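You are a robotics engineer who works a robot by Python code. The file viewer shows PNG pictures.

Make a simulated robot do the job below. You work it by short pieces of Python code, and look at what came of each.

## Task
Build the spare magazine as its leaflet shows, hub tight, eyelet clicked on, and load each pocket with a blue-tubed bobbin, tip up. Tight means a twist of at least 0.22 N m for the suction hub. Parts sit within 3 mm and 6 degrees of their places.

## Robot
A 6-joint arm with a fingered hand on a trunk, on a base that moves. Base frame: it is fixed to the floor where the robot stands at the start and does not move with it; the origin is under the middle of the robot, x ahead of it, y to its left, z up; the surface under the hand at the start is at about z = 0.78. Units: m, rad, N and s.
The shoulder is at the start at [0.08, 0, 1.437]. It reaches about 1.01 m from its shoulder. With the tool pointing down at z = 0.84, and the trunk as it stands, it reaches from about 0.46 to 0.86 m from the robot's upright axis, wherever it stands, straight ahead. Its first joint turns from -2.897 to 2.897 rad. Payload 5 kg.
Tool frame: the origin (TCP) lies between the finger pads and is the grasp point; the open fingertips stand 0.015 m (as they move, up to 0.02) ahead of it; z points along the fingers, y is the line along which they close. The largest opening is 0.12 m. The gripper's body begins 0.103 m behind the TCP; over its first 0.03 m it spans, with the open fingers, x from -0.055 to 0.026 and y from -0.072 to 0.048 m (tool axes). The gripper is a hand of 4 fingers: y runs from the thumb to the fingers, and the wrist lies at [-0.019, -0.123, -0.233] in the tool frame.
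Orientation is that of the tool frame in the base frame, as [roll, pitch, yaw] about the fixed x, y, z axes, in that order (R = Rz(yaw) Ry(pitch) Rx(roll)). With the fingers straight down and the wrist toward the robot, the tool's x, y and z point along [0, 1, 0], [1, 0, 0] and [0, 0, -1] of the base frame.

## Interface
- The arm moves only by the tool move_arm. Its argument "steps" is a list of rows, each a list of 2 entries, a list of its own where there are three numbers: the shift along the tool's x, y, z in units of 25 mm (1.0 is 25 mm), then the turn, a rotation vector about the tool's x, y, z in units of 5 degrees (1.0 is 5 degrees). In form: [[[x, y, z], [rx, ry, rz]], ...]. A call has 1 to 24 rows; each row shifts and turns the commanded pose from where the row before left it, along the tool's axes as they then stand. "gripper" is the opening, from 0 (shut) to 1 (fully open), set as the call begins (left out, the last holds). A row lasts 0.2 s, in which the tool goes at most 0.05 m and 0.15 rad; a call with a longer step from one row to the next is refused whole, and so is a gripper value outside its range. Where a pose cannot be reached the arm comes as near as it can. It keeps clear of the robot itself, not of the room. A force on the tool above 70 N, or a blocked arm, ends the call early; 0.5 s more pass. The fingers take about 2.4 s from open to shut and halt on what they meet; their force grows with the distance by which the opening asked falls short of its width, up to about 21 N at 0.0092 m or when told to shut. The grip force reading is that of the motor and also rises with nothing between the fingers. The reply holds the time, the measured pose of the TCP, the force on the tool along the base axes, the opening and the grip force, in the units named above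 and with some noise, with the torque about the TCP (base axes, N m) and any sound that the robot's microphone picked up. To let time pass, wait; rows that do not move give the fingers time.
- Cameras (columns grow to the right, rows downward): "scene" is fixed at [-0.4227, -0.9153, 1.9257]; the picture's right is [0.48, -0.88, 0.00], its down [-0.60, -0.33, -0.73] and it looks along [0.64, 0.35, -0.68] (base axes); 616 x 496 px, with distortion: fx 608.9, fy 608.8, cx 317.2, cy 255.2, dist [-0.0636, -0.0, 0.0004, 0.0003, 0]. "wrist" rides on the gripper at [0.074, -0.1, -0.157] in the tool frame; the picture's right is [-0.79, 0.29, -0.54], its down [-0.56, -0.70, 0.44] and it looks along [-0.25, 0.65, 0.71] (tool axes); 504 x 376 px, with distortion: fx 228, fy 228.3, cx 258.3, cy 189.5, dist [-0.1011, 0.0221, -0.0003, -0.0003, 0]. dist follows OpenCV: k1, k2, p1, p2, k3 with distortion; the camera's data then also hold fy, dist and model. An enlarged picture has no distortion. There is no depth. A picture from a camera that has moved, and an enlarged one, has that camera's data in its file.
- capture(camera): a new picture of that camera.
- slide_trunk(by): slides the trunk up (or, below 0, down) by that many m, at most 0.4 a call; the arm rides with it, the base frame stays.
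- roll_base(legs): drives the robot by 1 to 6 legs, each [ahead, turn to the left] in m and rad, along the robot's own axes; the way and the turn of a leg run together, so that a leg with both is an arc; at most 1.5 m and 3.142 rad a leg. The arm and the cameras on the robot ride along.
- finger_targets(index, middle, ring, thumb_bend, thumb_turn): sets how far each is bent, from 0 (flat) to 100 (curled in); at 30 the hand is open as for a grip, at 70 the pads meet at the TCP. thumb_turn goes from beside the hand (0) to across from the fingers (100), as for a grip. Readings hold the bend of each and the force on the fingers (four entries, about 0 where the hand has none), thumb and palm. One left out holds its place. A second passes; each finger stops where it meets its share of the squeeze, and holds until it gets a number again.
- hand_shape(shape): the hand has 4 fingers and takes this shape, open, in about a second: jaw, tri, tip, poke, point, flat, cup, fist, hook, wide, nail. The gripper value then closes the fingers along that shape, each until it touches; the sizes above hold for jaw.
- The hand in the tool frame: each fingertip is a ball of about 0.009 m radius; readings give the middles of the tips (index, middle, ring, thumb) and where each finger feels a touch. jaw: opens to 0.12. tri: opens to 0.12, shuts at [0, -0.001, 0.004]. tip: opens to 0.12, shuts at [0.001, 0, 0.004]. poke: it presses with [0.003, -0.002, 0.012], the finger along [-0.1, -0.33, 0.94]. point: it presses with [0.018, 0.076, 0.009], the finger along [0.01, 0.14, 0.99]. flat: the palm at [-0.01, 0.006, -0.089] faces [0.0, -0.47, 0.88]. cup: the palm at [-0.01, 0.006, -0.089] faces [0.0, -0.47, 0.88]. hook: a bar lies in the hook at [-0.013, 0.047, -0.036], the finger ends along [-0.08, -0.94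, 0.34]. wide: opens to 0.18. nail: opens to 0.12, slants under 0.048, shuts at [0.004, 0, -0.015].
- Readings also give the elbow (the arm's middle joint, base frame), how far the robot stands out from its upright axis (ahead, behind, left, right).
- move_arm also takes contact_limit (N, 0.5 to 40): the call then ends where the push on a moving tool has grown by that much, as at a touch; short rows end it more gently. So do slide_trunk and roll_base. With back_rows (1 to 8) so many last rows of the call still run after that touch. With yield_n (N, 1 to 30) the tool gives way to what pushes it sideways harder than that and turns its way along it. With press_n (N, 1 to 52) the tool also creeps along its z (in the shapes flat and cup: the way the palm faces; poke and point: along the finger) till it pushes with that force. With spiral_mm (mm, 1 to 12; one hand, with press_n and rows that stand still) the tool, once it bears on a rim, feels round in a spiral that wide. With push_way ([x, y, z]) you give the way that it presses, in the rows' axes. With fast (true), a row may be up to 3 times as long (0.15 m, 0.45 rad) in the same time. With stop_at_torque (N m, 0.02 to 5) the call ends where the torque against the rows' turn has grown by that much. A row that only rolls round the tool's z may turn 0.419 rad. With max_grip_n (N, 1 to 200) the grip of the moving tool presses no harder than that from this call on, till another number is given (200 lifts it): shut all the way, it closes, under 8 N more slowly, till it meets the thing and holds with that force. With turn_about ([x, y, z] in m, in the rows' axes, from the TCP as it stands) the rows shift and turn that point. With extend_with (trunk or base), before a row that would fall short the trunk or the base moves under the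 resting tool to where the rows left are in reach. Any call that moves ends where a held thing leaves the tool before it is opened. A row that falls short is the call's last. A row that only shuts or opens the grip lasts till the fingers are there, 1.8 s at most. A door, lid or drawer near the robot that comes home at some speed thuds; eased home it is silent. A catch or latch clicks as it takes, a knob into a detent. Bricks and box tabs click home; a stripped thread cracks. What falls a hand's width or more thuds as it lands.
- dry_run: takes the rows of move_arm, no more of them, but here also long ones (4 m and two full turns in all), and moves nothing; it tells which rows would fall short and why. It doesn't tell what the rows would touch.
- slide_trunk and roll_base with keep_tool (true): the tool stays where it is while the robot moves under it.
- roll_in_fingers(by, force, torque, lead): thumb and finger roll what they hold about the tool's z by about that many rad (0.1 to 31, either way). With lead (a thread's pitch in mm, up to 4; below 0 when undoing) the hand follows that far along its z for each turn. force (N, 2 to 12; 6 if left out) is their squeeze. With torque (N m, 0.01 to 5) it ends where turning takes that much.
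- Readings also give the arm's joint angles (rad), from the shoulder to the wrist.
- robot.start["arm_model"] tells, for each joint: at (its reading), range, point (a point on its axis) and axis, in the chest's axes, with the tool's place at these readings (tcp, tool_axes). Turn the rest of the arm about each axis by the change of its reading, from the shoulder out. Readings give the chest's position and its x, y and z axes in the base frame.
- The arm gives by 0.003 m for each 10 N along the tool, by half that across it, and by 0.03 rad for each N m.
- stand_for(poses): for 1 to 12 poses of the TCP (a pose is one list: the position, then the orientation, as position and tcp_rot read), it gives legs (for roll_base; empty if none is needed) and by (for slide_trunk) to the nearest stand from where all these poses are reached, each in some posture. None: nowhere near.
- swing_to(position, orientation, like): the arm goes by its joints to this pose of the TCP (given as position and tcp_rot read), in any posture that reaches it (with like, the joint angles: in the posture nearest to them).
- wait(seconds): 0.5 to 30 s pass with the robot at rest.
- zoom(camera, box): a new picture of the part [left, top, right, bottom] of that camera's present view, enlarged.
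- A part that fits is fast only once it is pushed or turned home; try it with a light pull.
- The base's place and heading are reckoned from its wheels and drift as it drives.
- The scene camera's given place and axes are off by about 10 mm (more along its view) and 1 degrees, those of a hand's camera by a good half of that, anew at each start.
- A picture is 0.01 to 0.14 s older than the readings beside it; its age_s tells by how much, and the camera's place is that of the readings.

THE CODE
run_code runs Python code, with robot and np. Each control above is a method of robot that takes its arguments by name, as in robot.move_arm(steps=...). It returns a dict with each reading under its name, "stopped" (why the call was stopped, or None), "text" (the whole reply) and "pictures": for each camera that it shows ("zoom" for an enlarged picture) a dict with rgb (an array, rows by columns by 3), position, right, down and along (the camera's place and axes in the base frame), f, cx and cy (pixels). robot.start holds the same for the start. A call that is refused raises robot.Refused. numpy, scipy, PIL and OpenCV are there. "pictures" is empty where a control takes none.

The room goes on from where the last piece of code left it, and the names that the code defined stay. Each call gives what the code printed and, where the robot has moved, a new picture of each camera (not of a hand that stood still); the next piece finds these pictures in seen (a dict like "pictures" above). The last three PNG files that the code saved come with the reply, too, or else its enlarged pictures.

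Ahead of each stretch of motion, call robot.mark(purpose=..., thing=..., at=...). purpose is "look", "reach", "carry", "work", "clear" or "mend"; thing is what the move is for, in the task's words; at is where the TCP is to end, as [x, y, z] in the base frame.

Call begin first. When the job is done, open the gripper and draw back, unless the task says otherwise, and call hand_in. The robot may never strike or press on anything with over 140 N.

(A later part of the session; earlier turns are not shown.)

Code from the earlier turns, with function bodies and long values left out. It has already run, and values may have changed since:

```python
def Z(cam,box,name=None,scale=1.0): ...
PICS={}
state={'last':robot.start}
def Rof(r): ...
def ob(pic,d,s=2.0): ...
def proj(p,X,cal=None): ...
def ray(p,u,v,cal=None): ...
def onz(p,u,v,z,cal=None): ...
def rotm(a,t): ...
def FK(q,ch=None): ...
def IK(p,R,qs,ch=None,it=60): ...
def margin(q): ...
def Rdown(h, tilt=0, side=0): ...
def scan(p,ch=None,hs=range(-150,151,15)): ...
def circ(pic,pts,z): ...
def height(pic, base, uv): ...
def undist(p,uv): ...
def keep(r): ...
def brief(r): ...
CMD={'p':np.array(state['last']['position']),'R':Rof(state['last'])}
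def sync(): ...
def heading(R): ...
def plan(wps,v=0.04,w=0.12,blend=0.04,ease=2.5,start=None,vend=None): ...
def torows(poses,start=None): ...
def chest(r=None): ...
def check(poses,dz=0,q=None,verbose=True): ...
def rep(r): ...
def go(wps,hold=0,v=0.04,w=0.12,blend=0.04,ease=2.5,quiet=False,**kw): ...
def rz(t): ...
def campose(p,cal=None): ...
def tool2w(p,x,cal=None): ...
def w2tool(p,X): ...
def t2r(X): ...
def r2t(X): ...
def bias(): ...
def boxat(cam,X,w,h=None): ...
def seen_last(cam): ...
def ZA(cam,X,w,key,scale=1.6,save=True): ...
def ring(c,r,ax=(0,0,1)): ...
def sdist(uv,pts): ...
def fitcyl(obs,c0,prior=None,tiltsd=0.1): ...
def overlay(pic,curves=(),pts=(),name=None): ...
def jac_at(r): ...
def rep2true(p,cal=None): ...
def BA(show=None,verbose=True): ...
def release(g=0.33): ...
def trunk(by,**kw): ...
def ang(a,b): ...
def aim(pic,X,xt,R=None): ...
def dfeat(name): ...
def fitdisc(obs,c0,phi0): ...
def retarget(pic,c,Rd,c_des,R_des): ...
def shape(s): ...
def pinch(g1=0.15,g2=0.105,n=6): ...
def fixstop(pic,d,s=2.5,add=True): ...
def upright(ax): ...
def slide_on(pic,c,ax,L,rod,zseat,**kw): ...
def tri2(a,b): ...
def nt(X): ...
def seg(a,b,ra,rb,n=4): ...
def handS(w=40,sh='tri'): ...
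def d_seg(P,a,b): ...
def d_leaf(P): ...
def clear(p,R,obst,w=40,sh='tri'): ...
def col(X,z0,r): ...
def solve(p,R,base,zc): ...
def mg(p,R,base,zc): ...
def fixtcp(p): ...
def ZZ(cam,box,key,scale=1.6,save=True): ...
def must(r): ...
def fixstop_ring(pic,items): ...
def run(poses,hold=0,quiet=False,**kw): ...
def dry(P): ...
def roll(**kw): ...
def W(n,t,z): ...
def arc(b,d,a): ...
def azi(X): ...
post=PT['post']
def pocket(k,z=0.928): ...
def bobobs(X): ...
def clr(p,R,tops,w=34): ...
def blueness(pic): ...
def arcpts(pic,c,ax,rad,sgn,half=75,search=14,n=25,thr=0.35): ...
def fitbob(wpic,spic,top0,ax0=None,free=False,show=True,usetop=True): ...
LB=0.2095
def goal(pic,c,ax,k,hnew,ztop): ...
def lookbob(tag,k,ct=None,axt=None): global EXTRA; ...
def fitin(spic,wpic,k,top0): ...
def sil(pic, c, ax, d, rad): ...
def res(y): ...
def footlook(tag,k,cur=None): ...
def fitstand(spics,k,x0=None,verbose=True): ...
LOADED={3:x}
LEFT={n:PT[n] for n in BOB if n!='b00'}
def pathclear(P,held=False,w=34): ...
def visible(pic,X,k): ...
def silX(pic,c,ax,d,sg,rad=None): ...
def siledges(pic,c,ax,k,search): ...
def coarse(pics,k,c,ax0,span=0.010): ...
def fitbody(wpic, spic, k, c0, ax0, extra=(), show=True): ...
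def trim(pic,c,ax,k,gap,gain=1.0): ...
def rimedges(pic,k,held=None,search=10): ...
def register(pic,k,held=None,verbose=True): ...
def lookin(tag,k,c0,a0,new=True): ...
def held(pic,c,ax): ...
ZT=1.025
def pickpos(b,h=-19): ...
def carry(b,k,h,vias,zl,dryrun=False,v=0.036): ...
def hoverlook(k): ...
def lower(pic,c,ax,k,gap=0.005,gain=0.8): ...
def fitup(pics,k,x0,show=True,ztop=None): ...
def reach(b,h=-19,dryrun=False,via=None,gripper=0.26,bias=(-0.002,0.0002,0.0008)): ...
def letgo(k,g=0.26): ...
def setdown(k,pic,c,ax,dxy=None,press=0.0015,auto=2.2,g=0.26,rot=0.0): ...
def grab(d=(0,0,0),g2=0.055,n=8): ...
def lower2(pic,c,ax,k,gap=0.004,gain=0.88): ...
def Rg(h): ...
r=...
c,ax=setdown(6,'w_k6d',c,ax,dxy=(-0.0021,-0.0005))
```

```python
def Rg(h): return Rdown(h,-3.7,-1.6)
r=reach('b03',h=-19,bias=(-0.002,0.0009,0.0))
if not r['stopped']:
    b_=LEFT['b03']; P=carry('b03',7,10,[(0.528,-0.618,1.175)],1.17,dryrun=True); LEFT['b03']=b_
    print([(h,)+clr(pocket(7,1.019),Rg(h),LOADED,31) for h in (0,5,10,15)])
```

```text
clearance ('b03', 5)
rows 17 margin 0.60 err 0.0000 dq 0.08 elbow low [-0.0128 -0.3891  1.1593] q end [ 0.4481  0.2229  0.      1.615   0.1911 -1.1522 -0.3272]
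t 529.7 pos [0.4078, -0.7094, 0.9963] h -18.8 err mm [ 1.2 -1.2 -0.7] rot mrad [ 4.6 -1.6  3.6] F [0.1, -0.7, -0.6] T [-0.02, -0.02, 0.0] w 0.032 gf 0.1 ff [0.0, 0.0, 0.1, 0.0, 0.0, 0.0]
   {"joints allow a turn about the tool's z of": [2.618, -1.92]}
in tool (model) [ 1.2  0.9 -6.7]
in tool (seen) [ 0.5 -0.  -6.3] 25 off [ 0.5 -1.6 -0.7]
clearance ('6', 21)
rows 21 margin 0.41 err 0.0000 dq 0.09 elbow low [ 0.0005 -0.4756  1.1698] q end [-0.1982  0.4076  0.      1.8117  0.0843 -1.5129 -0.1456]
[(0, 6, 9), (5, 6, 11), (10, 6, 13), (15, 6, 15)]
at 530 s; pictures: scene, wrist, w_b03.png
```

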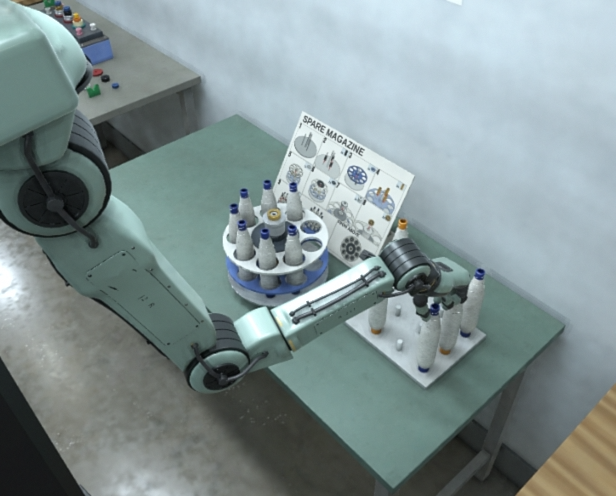

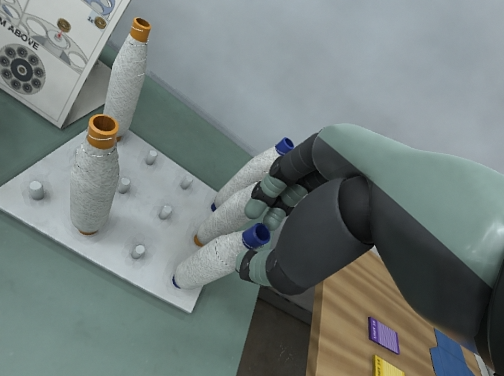

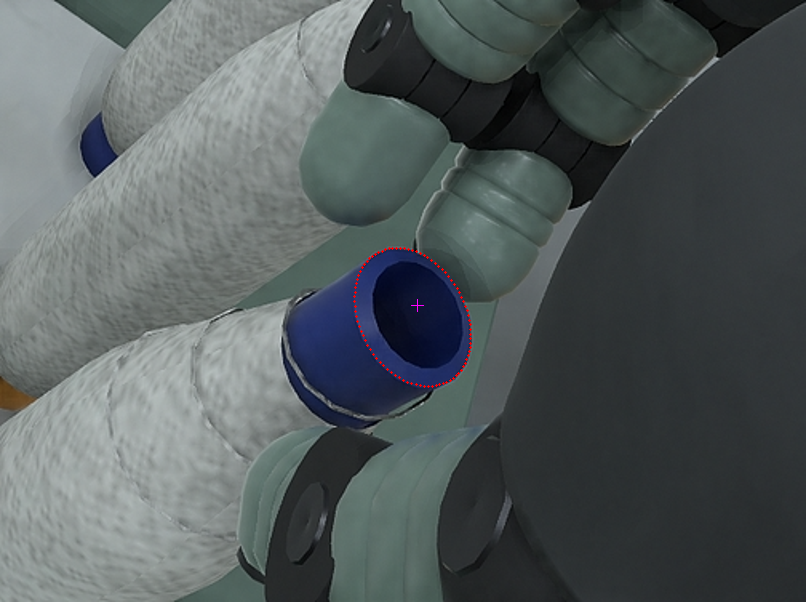

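```python
r=grab((0.0003,-0.0015,-0.0005))
if r['finger forces'][4]>2.5:
    r=carry('b03',7,2,[(0.528,-0.618,1.175)],1.17)
    c,ax=hoverlook(7)
```

```text
t 530.6 pos [0.4071, -0.7067, 0.9972] h -18.8 err mm [ 1.8  0.7 -0.2] rot mrad [ 6.2 -0.   3.6] F [-0.3, 0.5, 0.4] T [0.0, 0.01, -0.01] w 0.0184 gf 0.1 ff [0.1, 0.1, 0.0, 0.0, 0.0, 0.0]
   {"joints allow a turn about the tool's z of": [2.793, -1.92]}
t 531.9 pos [0.4072, -0.7068, 0.9972] h -18.8 err mm [ 1.9  0.6 -0.2] rot mrad [ 6.2 -0.   3.6] F [0.2, -0.5, 0.4] T [0.01, 0.03, -0.01] w 0.0137 gf 5.6 ff [1.0, 3.3, 0.0, 0.0, 3.9, 0.0]
   {'mean force': [-0.12, -0.11, 0.25], 'touch': [[0.0067, 0.0077, 0.0044], [-0.0079, 0.008, 0.0038], None, [-0.0012, -0.0077, 0.0044]], "joints allow a turn about the tool's z of": [2.793, -1.92]}
[[0.0108, 0.0144, 0.0039], [-0.0113, 0.0151, 0.0055], [-0.0333, -0.0082, -0.0738], [0.0011, -0.0155, 0.0032]]
clearance ('6', 21)
rows 21 margin 0.41 err 0.0000 dq 0.09 elbow low [-0.0006 -0.4747  1.1694] q end [-0.2373  0.4008  0.      1.8229 -0.0324 -1.5137 -0.0031]
t 536.8 pos [0.5235, -0.359, 1.1478] h 2.1 err mm [ 1.7 -1.9 -1.3] rot mrad [-2.  -4.1  1.2] F [0.0, 0.4, -0.5] T [-0.01, 0.0, 0.01] w 0.0125 gf 7.7 ff [2.0, 5.8, 0.0, 0.0, 6.8, 0.0]
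   {'touch': [[0.0058, 0.0084, 0.003], [-0.0076, 0.0082, 0.0037], None, [-0.0017, -0.0076, 0.0043]], "joints allow a turn about the tool's z of": [1.571, -1.745]}
[[0.0107, 0.0127, 0.0041], [-0.0115, 0.0139, 0.0049], [-0.0325, -0.0054, -0.0766], [0.0009, -0.0149, 0.003]]
reg w_k7 73 [ 0.2  1.4 -0.8  0.4  0.4  4.9] med 0.3
reg s_k7 73 [-1.7 -2.5] med 0.5
top off [  2.2  -2.6 124.8] foot off [  4.3  -4.5 124.8] tool [-1.1  1.5 -3.9] [  3.2 -10.4 205.3] r 0.0208 [(24, 26), (20, 13)] med 0.3
at 537 s; pictures: scene, wrist, w_k7.png, s_k7.png
```

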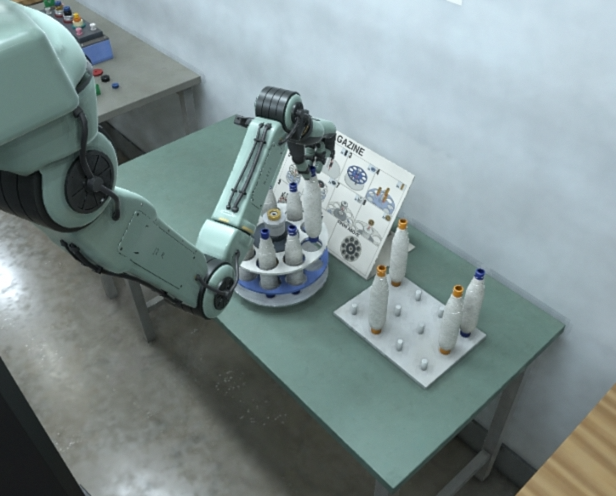

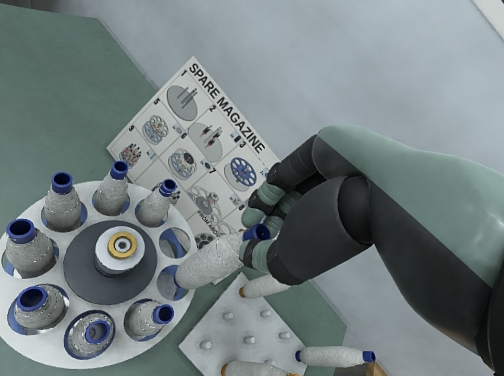

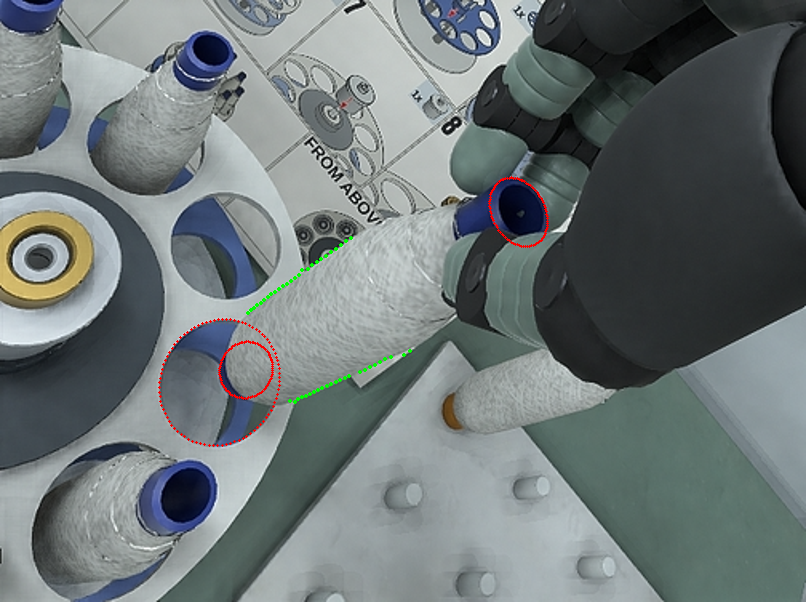

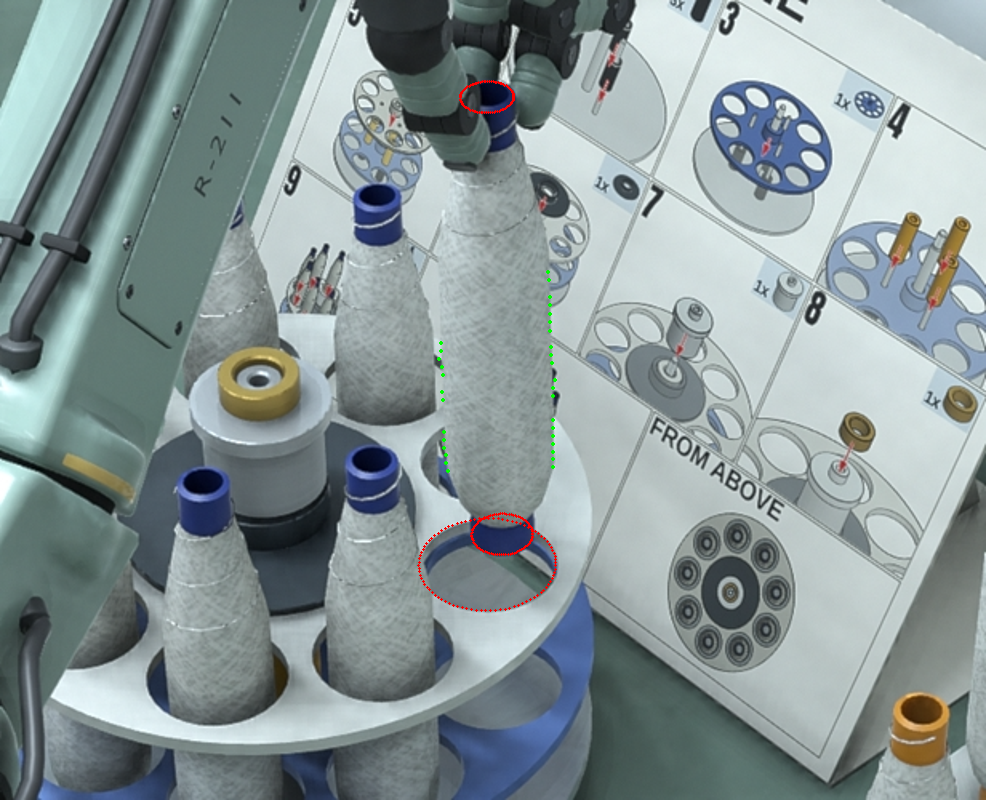

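```python
c,ax=lower('w_k7',c,ax,7,gap=0.0135,gain=0.5)
```

```text
t 538.8 pos [0.5201, -0.3532, 1.0348] h 2.0 err mm [ 1.6  0.3 -1. ] rot mrad [ 2.4 -2.9  0. ] F [-0.1, -0.1, -0.5] T [-0.01, -0.02, -0.01] w 0.0121 gf 8.2 ff [1.4, 5.1, 0.1, 0.0, 6.4, 0.0]
   {'touch': [[0.0063, 0.0081, 0.0041], [-0.0083, 0.0091, 0.0041], None, [-0.0023, -0.0082, 0.0035]], "joints allow a turn about the tool's z of": [2.269, -2.094]}
[[0.0113, 0.0127, 0.0049], [-0.012, 0.0144, 0.0058], [-0.0325, -0.0054, -0.0766], [-0.0002, -0.0141, 0.0029]] gap by height 12.9
reg w_k7d 52 [ 0.   0.3 -2.   0.   0.3  4.6] med 0.2
reg s_k7d 62 [-2.2 -3.3] med 0.5
top off [-0.7  1.  11. ] foot off [-3.1 -2.9 11.1] tool [-1.1  1.7 -3.5] [ -0.7 -13.7 205.4] r 0.0206 [(4, 17), (14, 1)] med 0.3
foot if unchanged in the grip [-0.   1.  11.3]
at 539 s; pictures: scene, wrist, w_k7d.png, s_k7d.png
```

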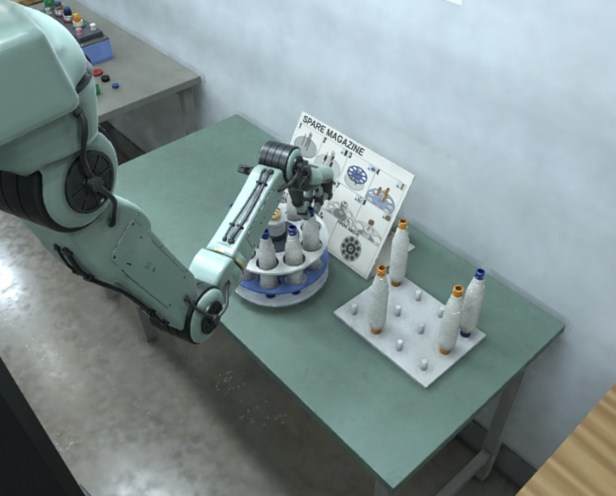

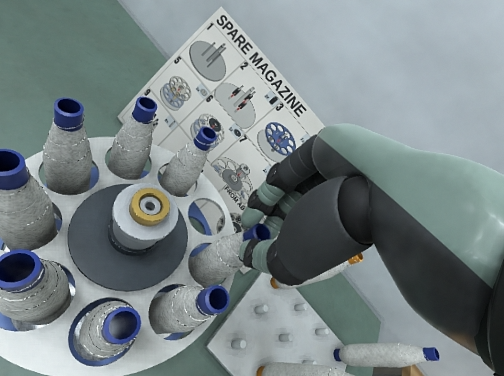

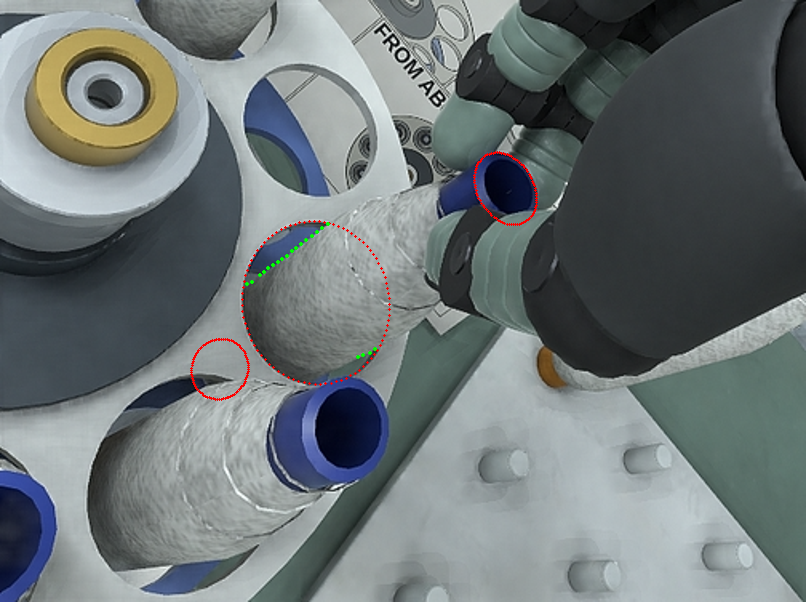

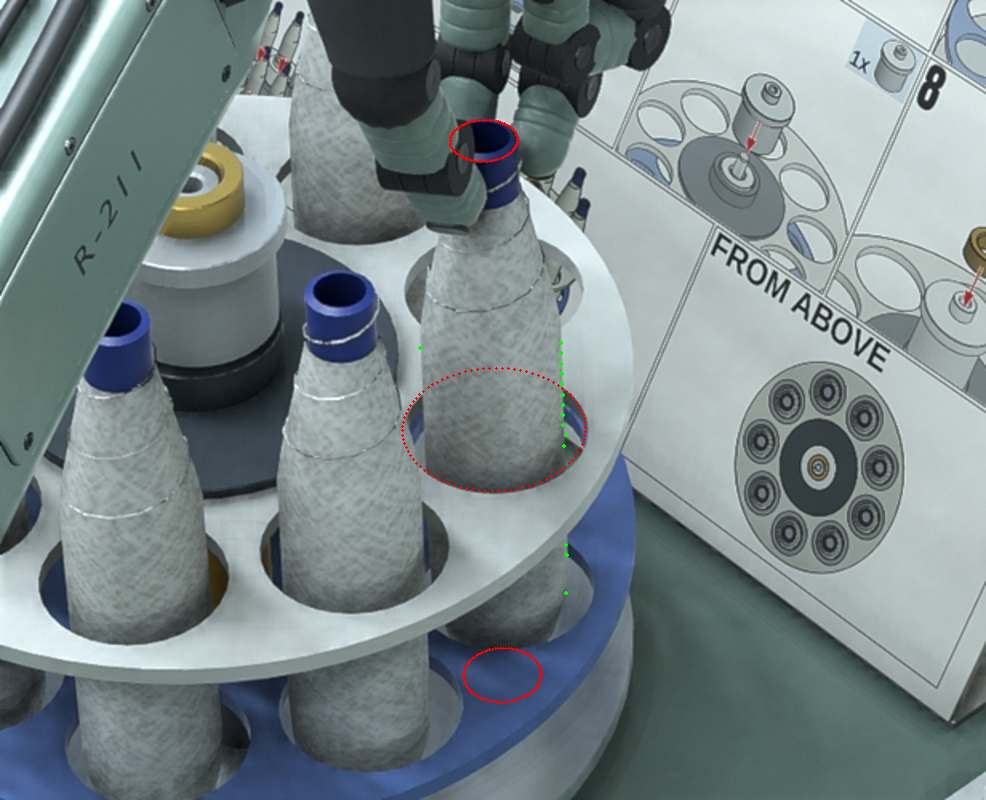

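```python
c,ax=lower2('w_k7d',c,ax,7,gain=0.85)
```

```text
t 540.5 pos [0.5206, -0.3548, 1.0251] h 2.0 err mm [ 1.4 -0.4 -1.7] rot mrad [-0.4  4.3  2.1] F [-1.5, 0.2, -0.6] T [0.0, -0.01, 0.01] w 0.012 gf 7.7 ff [1.4, 5.0, 0.0, 0.1, 6.4, 0.1]
   {'mean force': [-0.1, -0.13, -1.0], 'touch': [[0.0064, 0.0087, 0.0049], [-0.0077, 0.0086, 0.0037], None, [-0.0021, -0.0083, 0.0041]], "joints allow a turn about the tool's z of": [2.269, -2.094]}
[[0.0113, 0.0127, 0.0049], [-0.012, 0.0144, 0.0058], [-0.0325, -0.0054, -0.0766], [-0.0002, -0.0141, 0.0029]] gap by height 3.2
reg w_k7d 49 [ 0.6  0.1 -0.6 -0.1  0.1  3.5] med 0.2
reg s_k7d 59 [-1.9 -3.2] med 0.7
top off [-0.3  0.2  1.5] foot off [-2.  -3.7  1.6] tool [-1.2  2.  -3.2] [ -2.8 -13.6 205.7] r 0.0206 [(3, 16), (13, 0)] med 0.4
foot if unchanged in the grip [-2.1 -1.6  1.9]
at 541 s; pictures: scene, wrist, w_k7d.png, s_k7d.png
```

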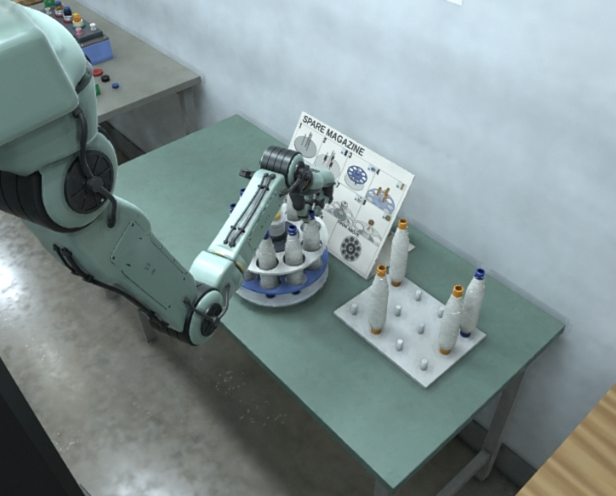

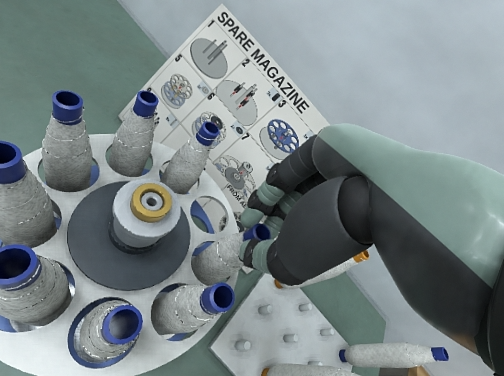

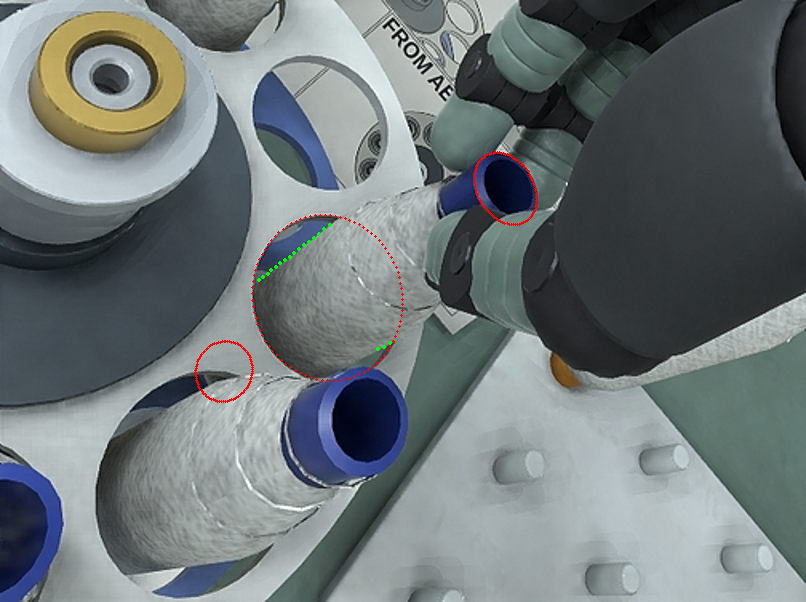

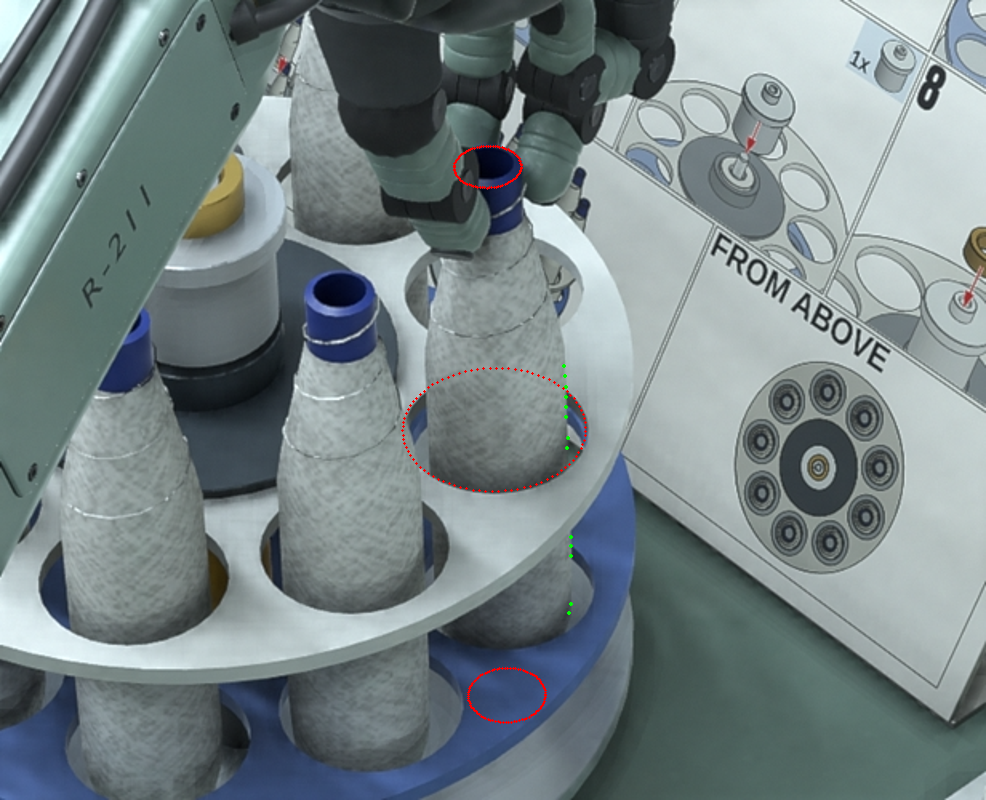

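```python
def setdown(k,pic,c,ax,dxy=None,press=0.0015,auto=2.2,g=0.26):
    foot=c-ax*LB; d=(pocket(k)-foot)[:2] if dxy is None else np.array(dxy)
    gap=0.65*(c[2]-ZT)+0.35*(state['last']['position'][2]-state['zp']-0.0247)
    d=np.r_[d,0]*(np.linalg.norm(d)>0.0007); H=held(pic,c,ax)
    p=CMD['p'].copy(); R=CMD['R']; tot=max(gap,0)+press
    zs=[tot]
    for st in (0.0015,0.0015,0.0018,0.0022)+(0.0028,)*8:
        if zs[0]-st<0.0006: break
        zs.insert(0,zs[0]-st)
    if len(zs)<5 and np.linalg.norm(d)>0.002: zs=[0,0.0005]+zs
    m=2 if len(zs)<6 else 3
    P=[(p+d*min(1,(i+1)/m)-[0,0,z],R) for i,z in enumerate(zs)]
    robot.mark(purpose='carry',thing='blue-tubed bobbin',at=P[-1][0].tolist())
    r=run(P,hold=3); print(r['fingertips'])
    c,ax=lookin('k%dd'%k,k,H,None)
    off=np.linalg.norm((c-ax*LB-pocket(k))[:2])*1e3
    if (r['stopped'] and 'left the tool' not in r['stopped']) or r.get('mean force',[0,0,0])[2]<0.1 or off>auto or c[2]>ZT+0.002:
        print('holding on'); return c,ax
    return letgo(k,g)
c,ax=setdown(7,'w_k7d',c,ax,dxy=(0.002,0.0033))
```

```text
t 542.2 pos [0.5226, -0.3504, 1.0222] h 2.0 err mm [1.4 0.7 0.4] rot mrad [-0.4  4.3  2.1] F [-0.1, 0.9, 0.9] T [0.04, -0.01, 0.0] w 0.012 gf 7.9 ff [1.3, 5.3, 0.0, 0.0, 6.9, 0.1]
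   {'mean force': [0.25, 0.15, 0.67], 'touch': [[0.0067, 0.0067, 0.0038], [-0.0079, 0.009, 0.004], None, [-0.0022, -0.0079, 0.0035]], "joints allow a turn about the tool's z of": [2.269, -1.92]}
[[0.0113, 0.0127, 0.0049], [-0.012, 0.0144, 0.0058], [-0.0325, -0.0054, -0.0766], [-0.0002, -0.0141, 0.0029]]
reg w_k7d 35 [ 0.4  0.1 -1.9 -0.1  0.4  3.9] med 0.3
reg s_k7d 59 [-2.1 -3.2] med 0.5
top off [ 2.6  3.2 -2.4] foot off [-0.7 -0.4 -2.4] tool [-1.2  2.3 -3.2] [ -2.8 -15.  205.6] r 0.0205 [(6, 8), (11, 0)] med 0.3
t 543.7 pos [0.5223, -0.3533, 1.02] h 2.0 err mm [ 1.1 -2.2 -1.8] rot mrad [-0.5  6.3  2.1] F [0.3, -0.1, 1.8] T [0.03, 0.02, 0.0] w 0.0322 gf 0.1 ff [0.0, 0.0, 0.1, 0.1, 0.0, 0.0]
   {'mean force': [0.0, -0.23, 0.49], "joints allow a turn about the tool's z of": [2.269, -1.92]}
k 7 upright: off [-0.  -1.7] |1.7| top z 1.0237 [(5, 15), (10, 0)] [25, 25] med 0.7
at 544 s; pictures: scene, wrist, s_k7d.png, w_k7e.png, s_k7e.png
```

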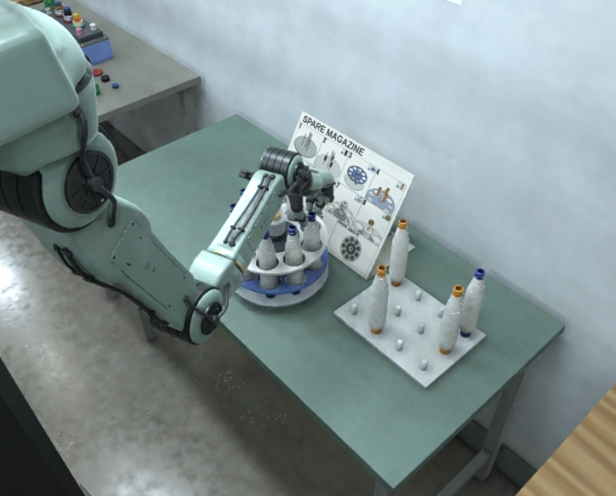

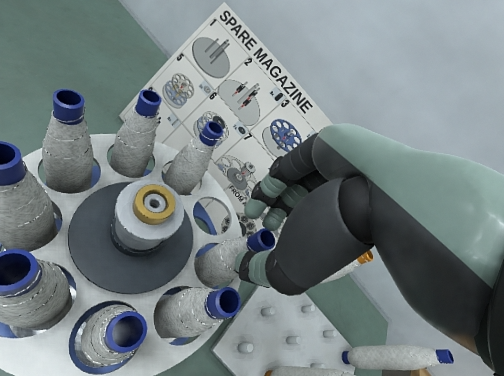

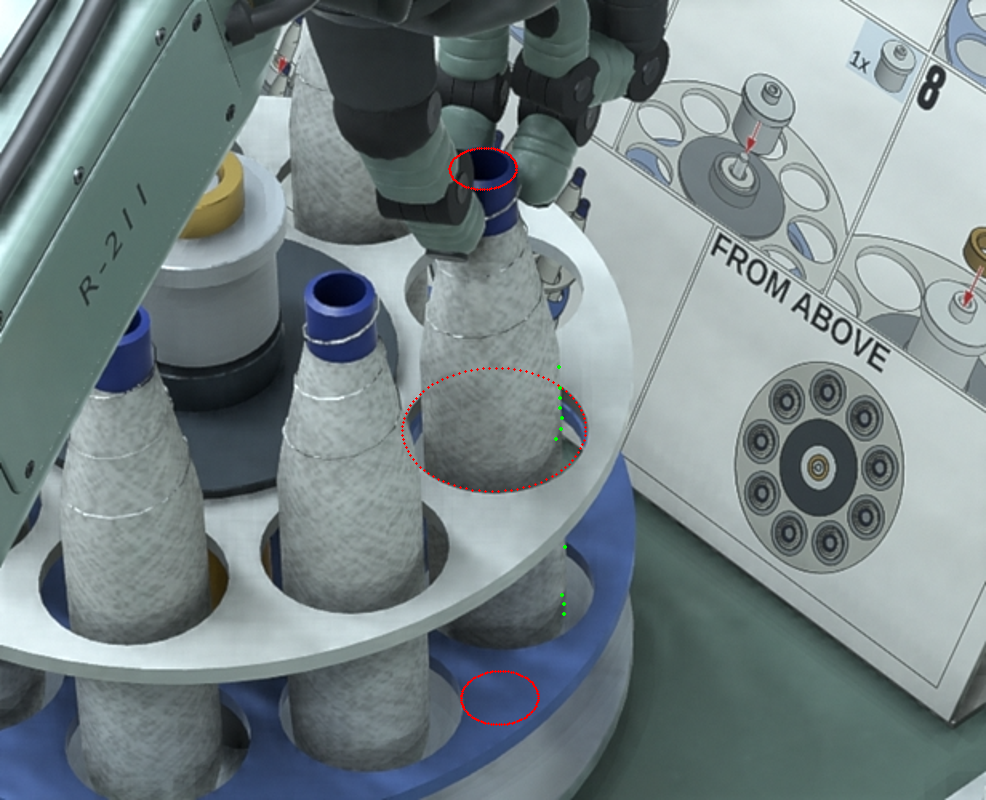

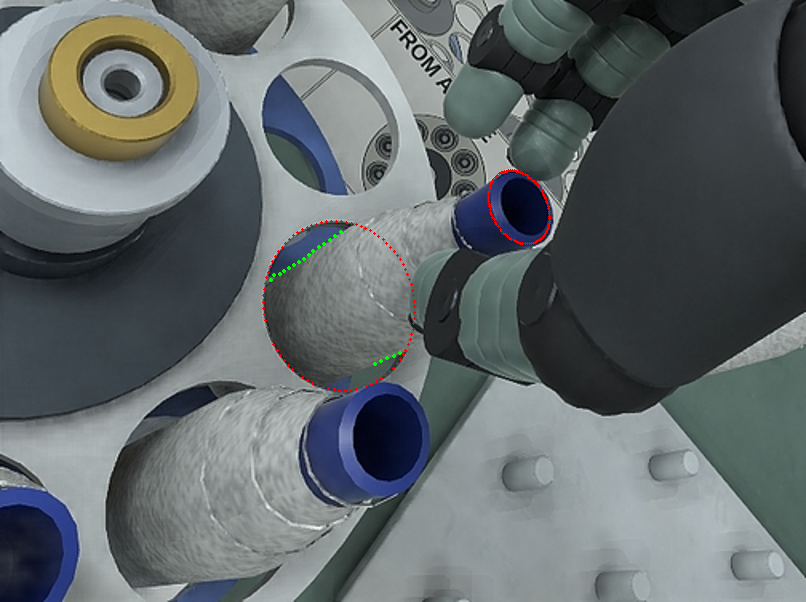

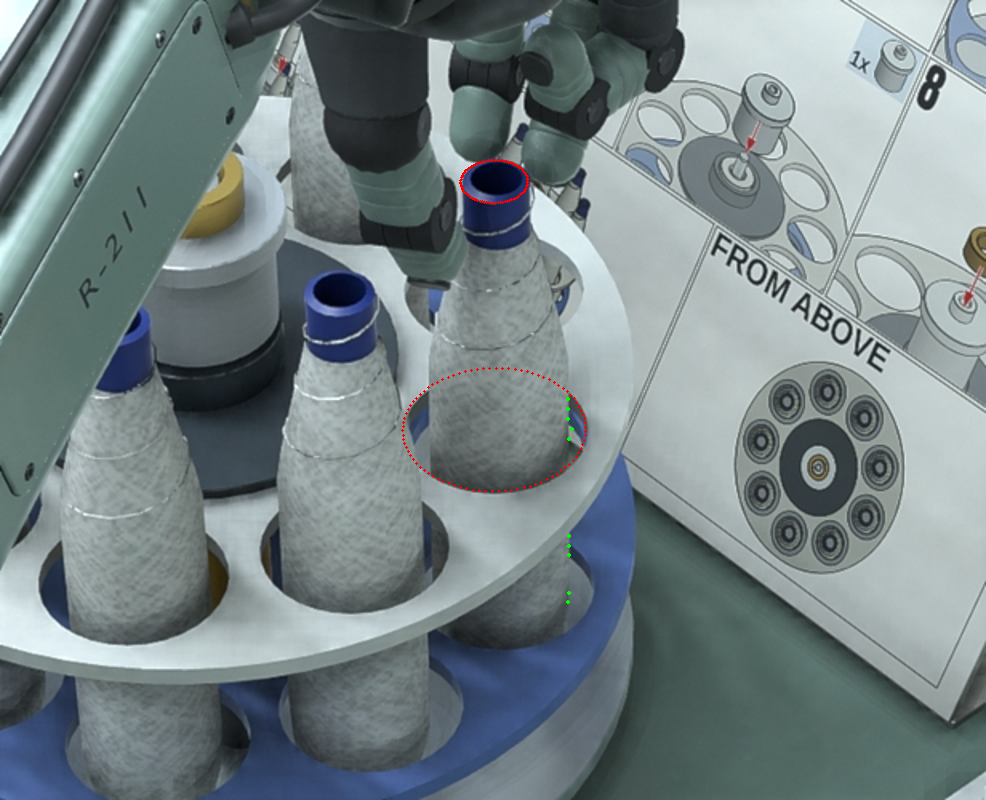

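```python
def Rg(h): return Rdown(h,-3.8,-1.1)
r=reach('b23',h=-22,bias=(-0.002,0.0012,0.0))
V8=[(0.543,-0.56,1.175),(0.594,-0.41,1.175)]
if not r['stopped']:
    b_=LEFT['b23']; P=carry('b23',8,-8,V8,1.17,dryrun=True); LEFT['b23']=b_
    print([(h,)+clr(pocket(8,1.019),Rg(h),LOADED,31) for h in (-15,-8,0)])
```

```text
clearance ('b23', 5)
rows 18 margin 0.68 err 0.0000 dq 0.09 elbow low [ 0.0492 -0.3912  1.1785] q end [ 0.3681  0.6149  0.      0.9929  0.1226 -0.9046 -0.2172]
t 547.7 pos [0.5479, -0.7582, 0.9967] h -22.0 err mm [ 0.6 -0.9 -0.4] rot mrad [-0.1  1.9 -0.6] F [0.7, 0.2, -0.6] T [-0.01, 0.0, -0.01] w 0.0322 gf 0.1 ff [0.1, 0.1, 0.1, 0.1, 0.0, 0.0]
   {"joints allow a turn about the tool's z of": [1.222, -0.698]}
in tool (model) [ 1.1  2.6 -5.9]
in tool (seen) [ 0.5  1.5 -5.5] 25 off [0.5 0.  0.1]
clearance ('7', 19)
rows 22 margin 0.50 err 0.0000 dq 0.09 elbow low [ 0.1331 -0.3649  1.2258] q end [-0.3326  0.5275  0.      1.6039 -0.2015 -1.4457  0.2332]
[(-15, 7, 29), (-8, 7, 24), (0, 7, 20)]
at 548 s; pictures: scene, wrist, w_b23.png
```

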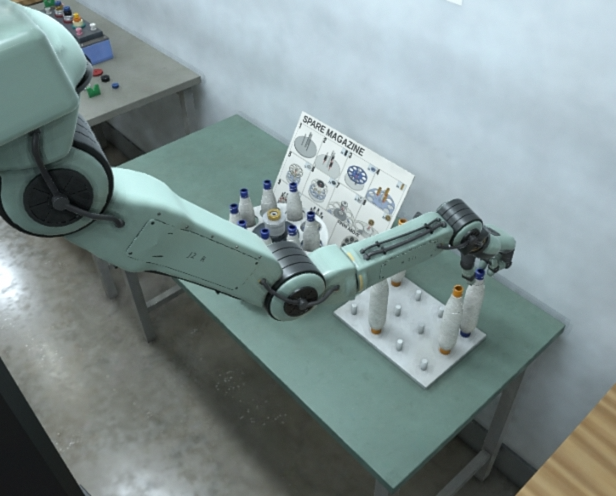

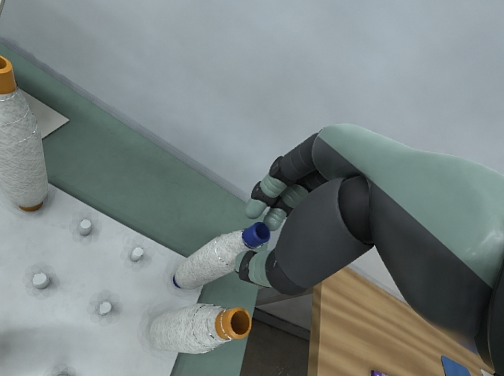

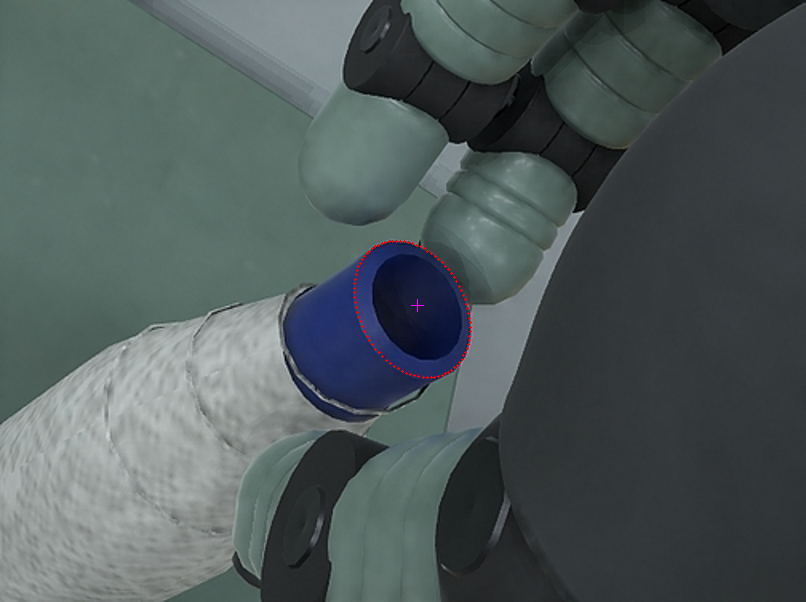

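```python
r=grab()
if r['finger forces'][4]>2.5:
    r=carry('b23',8,-8,V8,1.17)
    c,ax=hoverlook(8)
```

```text
t 549.0 pos [0.5478, -0.758, 0.9967] h -22.0 err mm [ 0.5 -0.7 -0.4] rot mrad [-0.1  1.9 -0.6] F [-0.4, -0.6, -0.4] T [0.04, 0.01, 0.03] w 0.0147 gf 0.1 ff [0.0, 0.1, 0.0, 0.0, 0.0, 0.0]
   {'mean force': [0.12, -0.2, 0.16], "joints allow a turn about the tool's z of": [1.222, -0.698]}
t 550.5 pos [0.5478, -0.7581, 0.9963] h -22.0 err mm [ 0.5 -0.8 -0.8] rot mrad [-0.1  1.9 -0.6] F [0.0, 0.0, -0.4] T [0.0, 0.0, -0.01] w 0.0114 gf 7.8 ff [2.6, 3.1, 0.0, 0.1, 5.7, 0.0]
   {'mean force': [-0.23, 0.1, 0.05], 'touch': [[0.0066, 0.0088, 0.0042], [-0.0075, 0.0086, 0.0032], None, [-0.0001, -0.007, 0.0039]], "joints allow a turn about the tool's z of": [1.222, -0.698]}
[[0.011, 0.0137, 0.004], [-0.0125, 0.0137, 0.0043], [-0.0329, -0.0066, -0.0765], [-0.0005, -0.0138, 0.0032]]
clearance ('7', 19)
rows 22 margin 0.50 err 0.0000 dq 0.09 elbow low [ 0.1331 -0.3649  1.2257] q end [-0.3326  0.5274  0.      1.6042 -0.2016 -1.4458  0.2332]
t 555.3 pos [0.5798, -0.3241, 1.1473] h -8.1 err mm [ 2.6  0.4 -1.8] rot mrad [ 1.4  1.6 -1.9] F [1.4, 0.4, -0.8] T [0.01, -0.01, 0.03] w 0.0117 gf 8.0 ff [2.5, 3.5, 0.1, 0.1, 6.0, 0.0]
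   {'touch': [[0.0063, 0.0093, 0.0037], [-0.0069, 0.0091, 0.004], None, [0.0008, -0.0064, 0.0038]], "joints allow a turn about the tool's z of": [1.745, -1.92]}
[[0.0124, 0.0139, 0.0036], [-0.0125, 0.0137, 0.0043], [-0.0335, -0.0053, -0.0786], [0.0017, -0.0139, 0.0029]]
reg w_k8 48 [-0.9  1.2 -0.4  0.3  0.6  2.1] med 0.3
reg s_k8 59 [-1.2 -2.7] med 0.6
top off [  3.2  -0.4 125.3] foot off [  0.8   1.7 125.4] tool [-0.1  3.6 -3.8] [  5.5 -12.6 205. ] r 0.0209 [(25, 17), (19, 18)] med 0.4
at 555 s; pictures: scene, wrist, w_k8.png, s_k8.png
```

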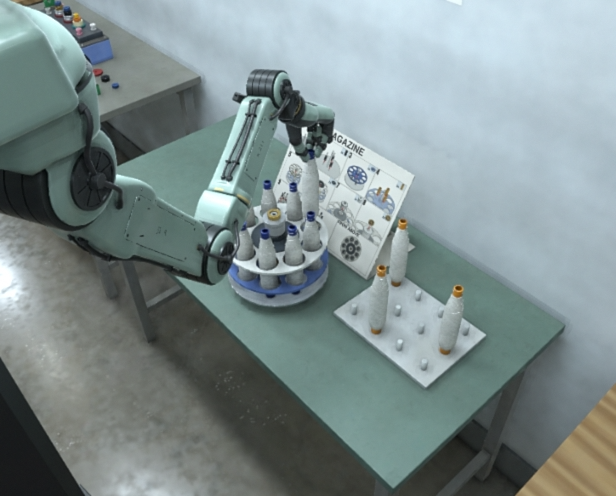

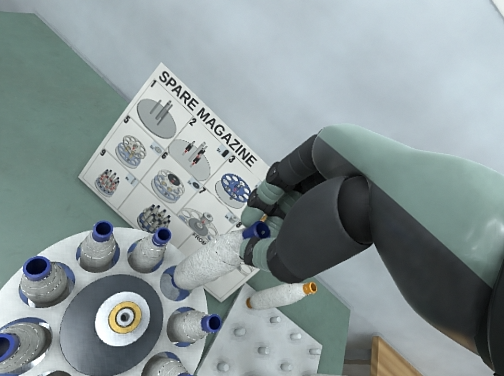

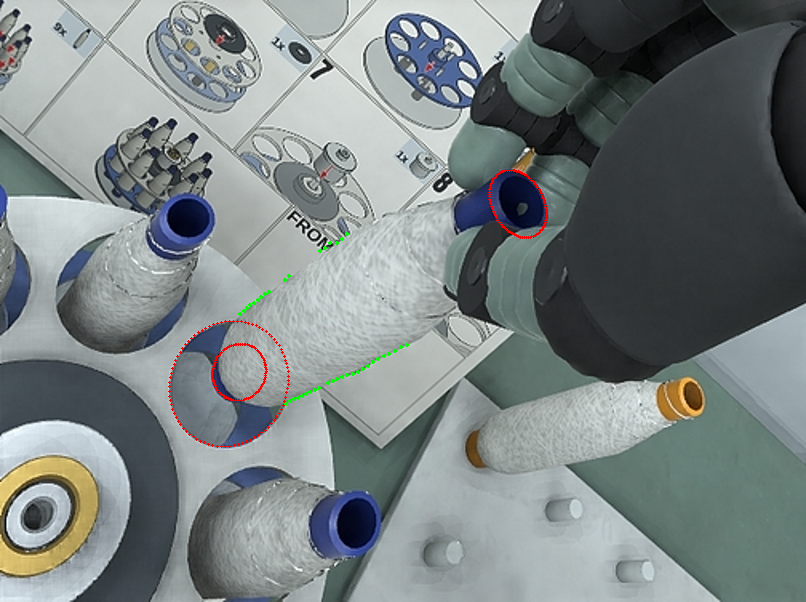

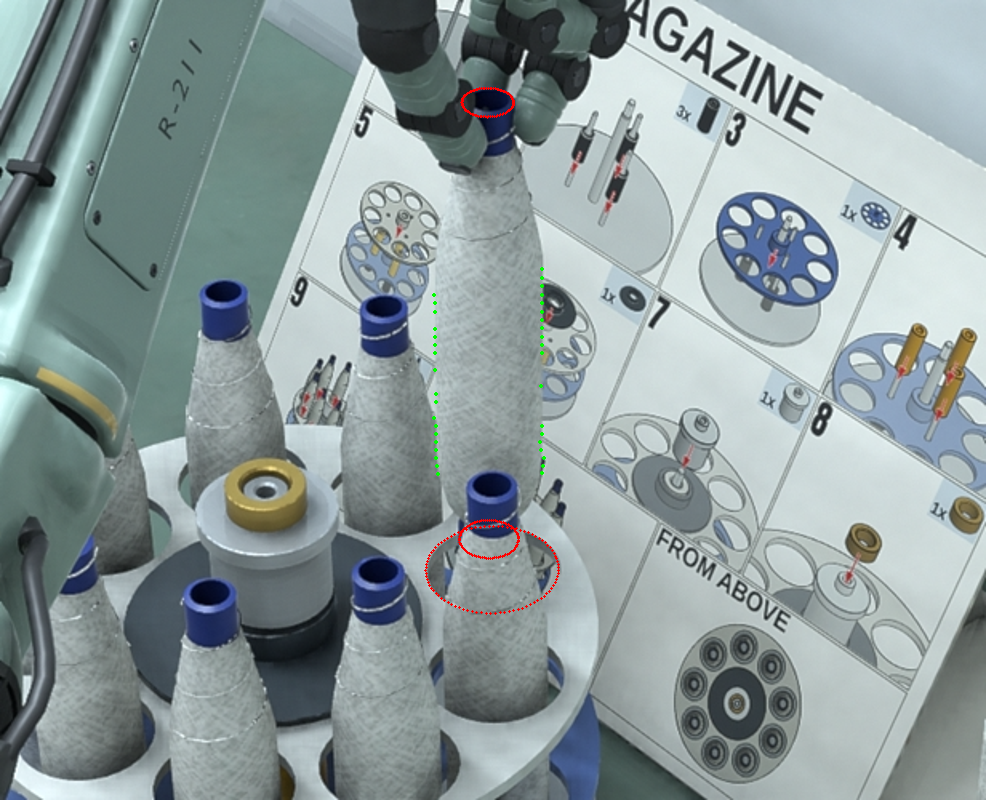

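```python
def visible(pic,X,k):
    pos,_=campose(PICS[pic],None); d=pos-X
    for z0 in (0.928,0.923,0.861,0.856):
        if X[2]<z0:
            q=X+d*(z0-X[2])/d[2]
            if np.linalg.norm(q[:2]-post[:2])<0.131 and min(np.linalg.norm(q[:2]-pocket(j)[:2]) for j in range(9))>0.0255: return False
    segs=[(t[:2],r_,t[2]-dz) for j,t in LOADED.items() if j!=k for r_,dz in ((0.012,-0.001),(0.015,0.02),(0.018,0.033),(0.0205,0.045),(0.0228,0.055))]+[(post[:2],0.03,0.992),(post[:2],0.017,1.002)]
    u=d[:2]/np.linalg.norm(d[:2])
    for c2,r_,zt in segs:
        s=(c2-X[:2])@u; l=abs(u[0]*(c2-X[:2])[1]-u[1]*(c2-X[:2])[0])
        if s>0 and l<r_:
            s0=max(s-np.sqrt(r_**2-l**2),0)
            if X[2]+s0*d[2]/np.linalg.norm(d[:2])<zt: return False
    return True
c,ax=lower('w_k8',c,ax,8,gap=0.0135,gain=0.9)
```

```text
t 557.4 pos [0.575, -0.3256, 1.0336] h -8.0 err mm [ 0.7 -1.3 -1.6] rot mrad [ 1.5 -1.  -0.6] F [1.5, -0.1, -1.1] T [0.01, 0.03, -0.01] w 0.0117 gf 8.5 ff [2.4, 3.8, 0.0, 0.0, 5.8, 0.0]
   {'touch': [[0.0074, 0.0095, 0.0041], [-0.0058, 0.0094, 0.005], None, [0.001, -0.006, 0.0042]], "joints allow a turn about the tool's z of": [1.396, -1.745]}
[[0.0124, 0.0139, 0.0036], [-0.0111, 0.0146, 0.0042], [-0.0335, -0.0053, -0.0786], [0.0017, -0.0139, 0.0029]] gap by height 12.6
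reg w_k8d 25 [-0.3  0.9 -0.9 -0.   0.2  0.4] med 0.3
reg s_k8d 82 [-1.5 -2.9] med 0.8
top off [ 0.3 -1.4 11.5] foot off [ 1.4  1.2 11.5] tool [-0.2  3.5 -3.8] [  7.6 -12.1 205. ] r 0.0206 [(10, 11), (7, 8)] med 0.3
foot if unchanged in the grip [ 0.6 -0.7 11.5]
at 557 s; pictures: scene, wrist, w_k8d.png, s_k8d.png
```

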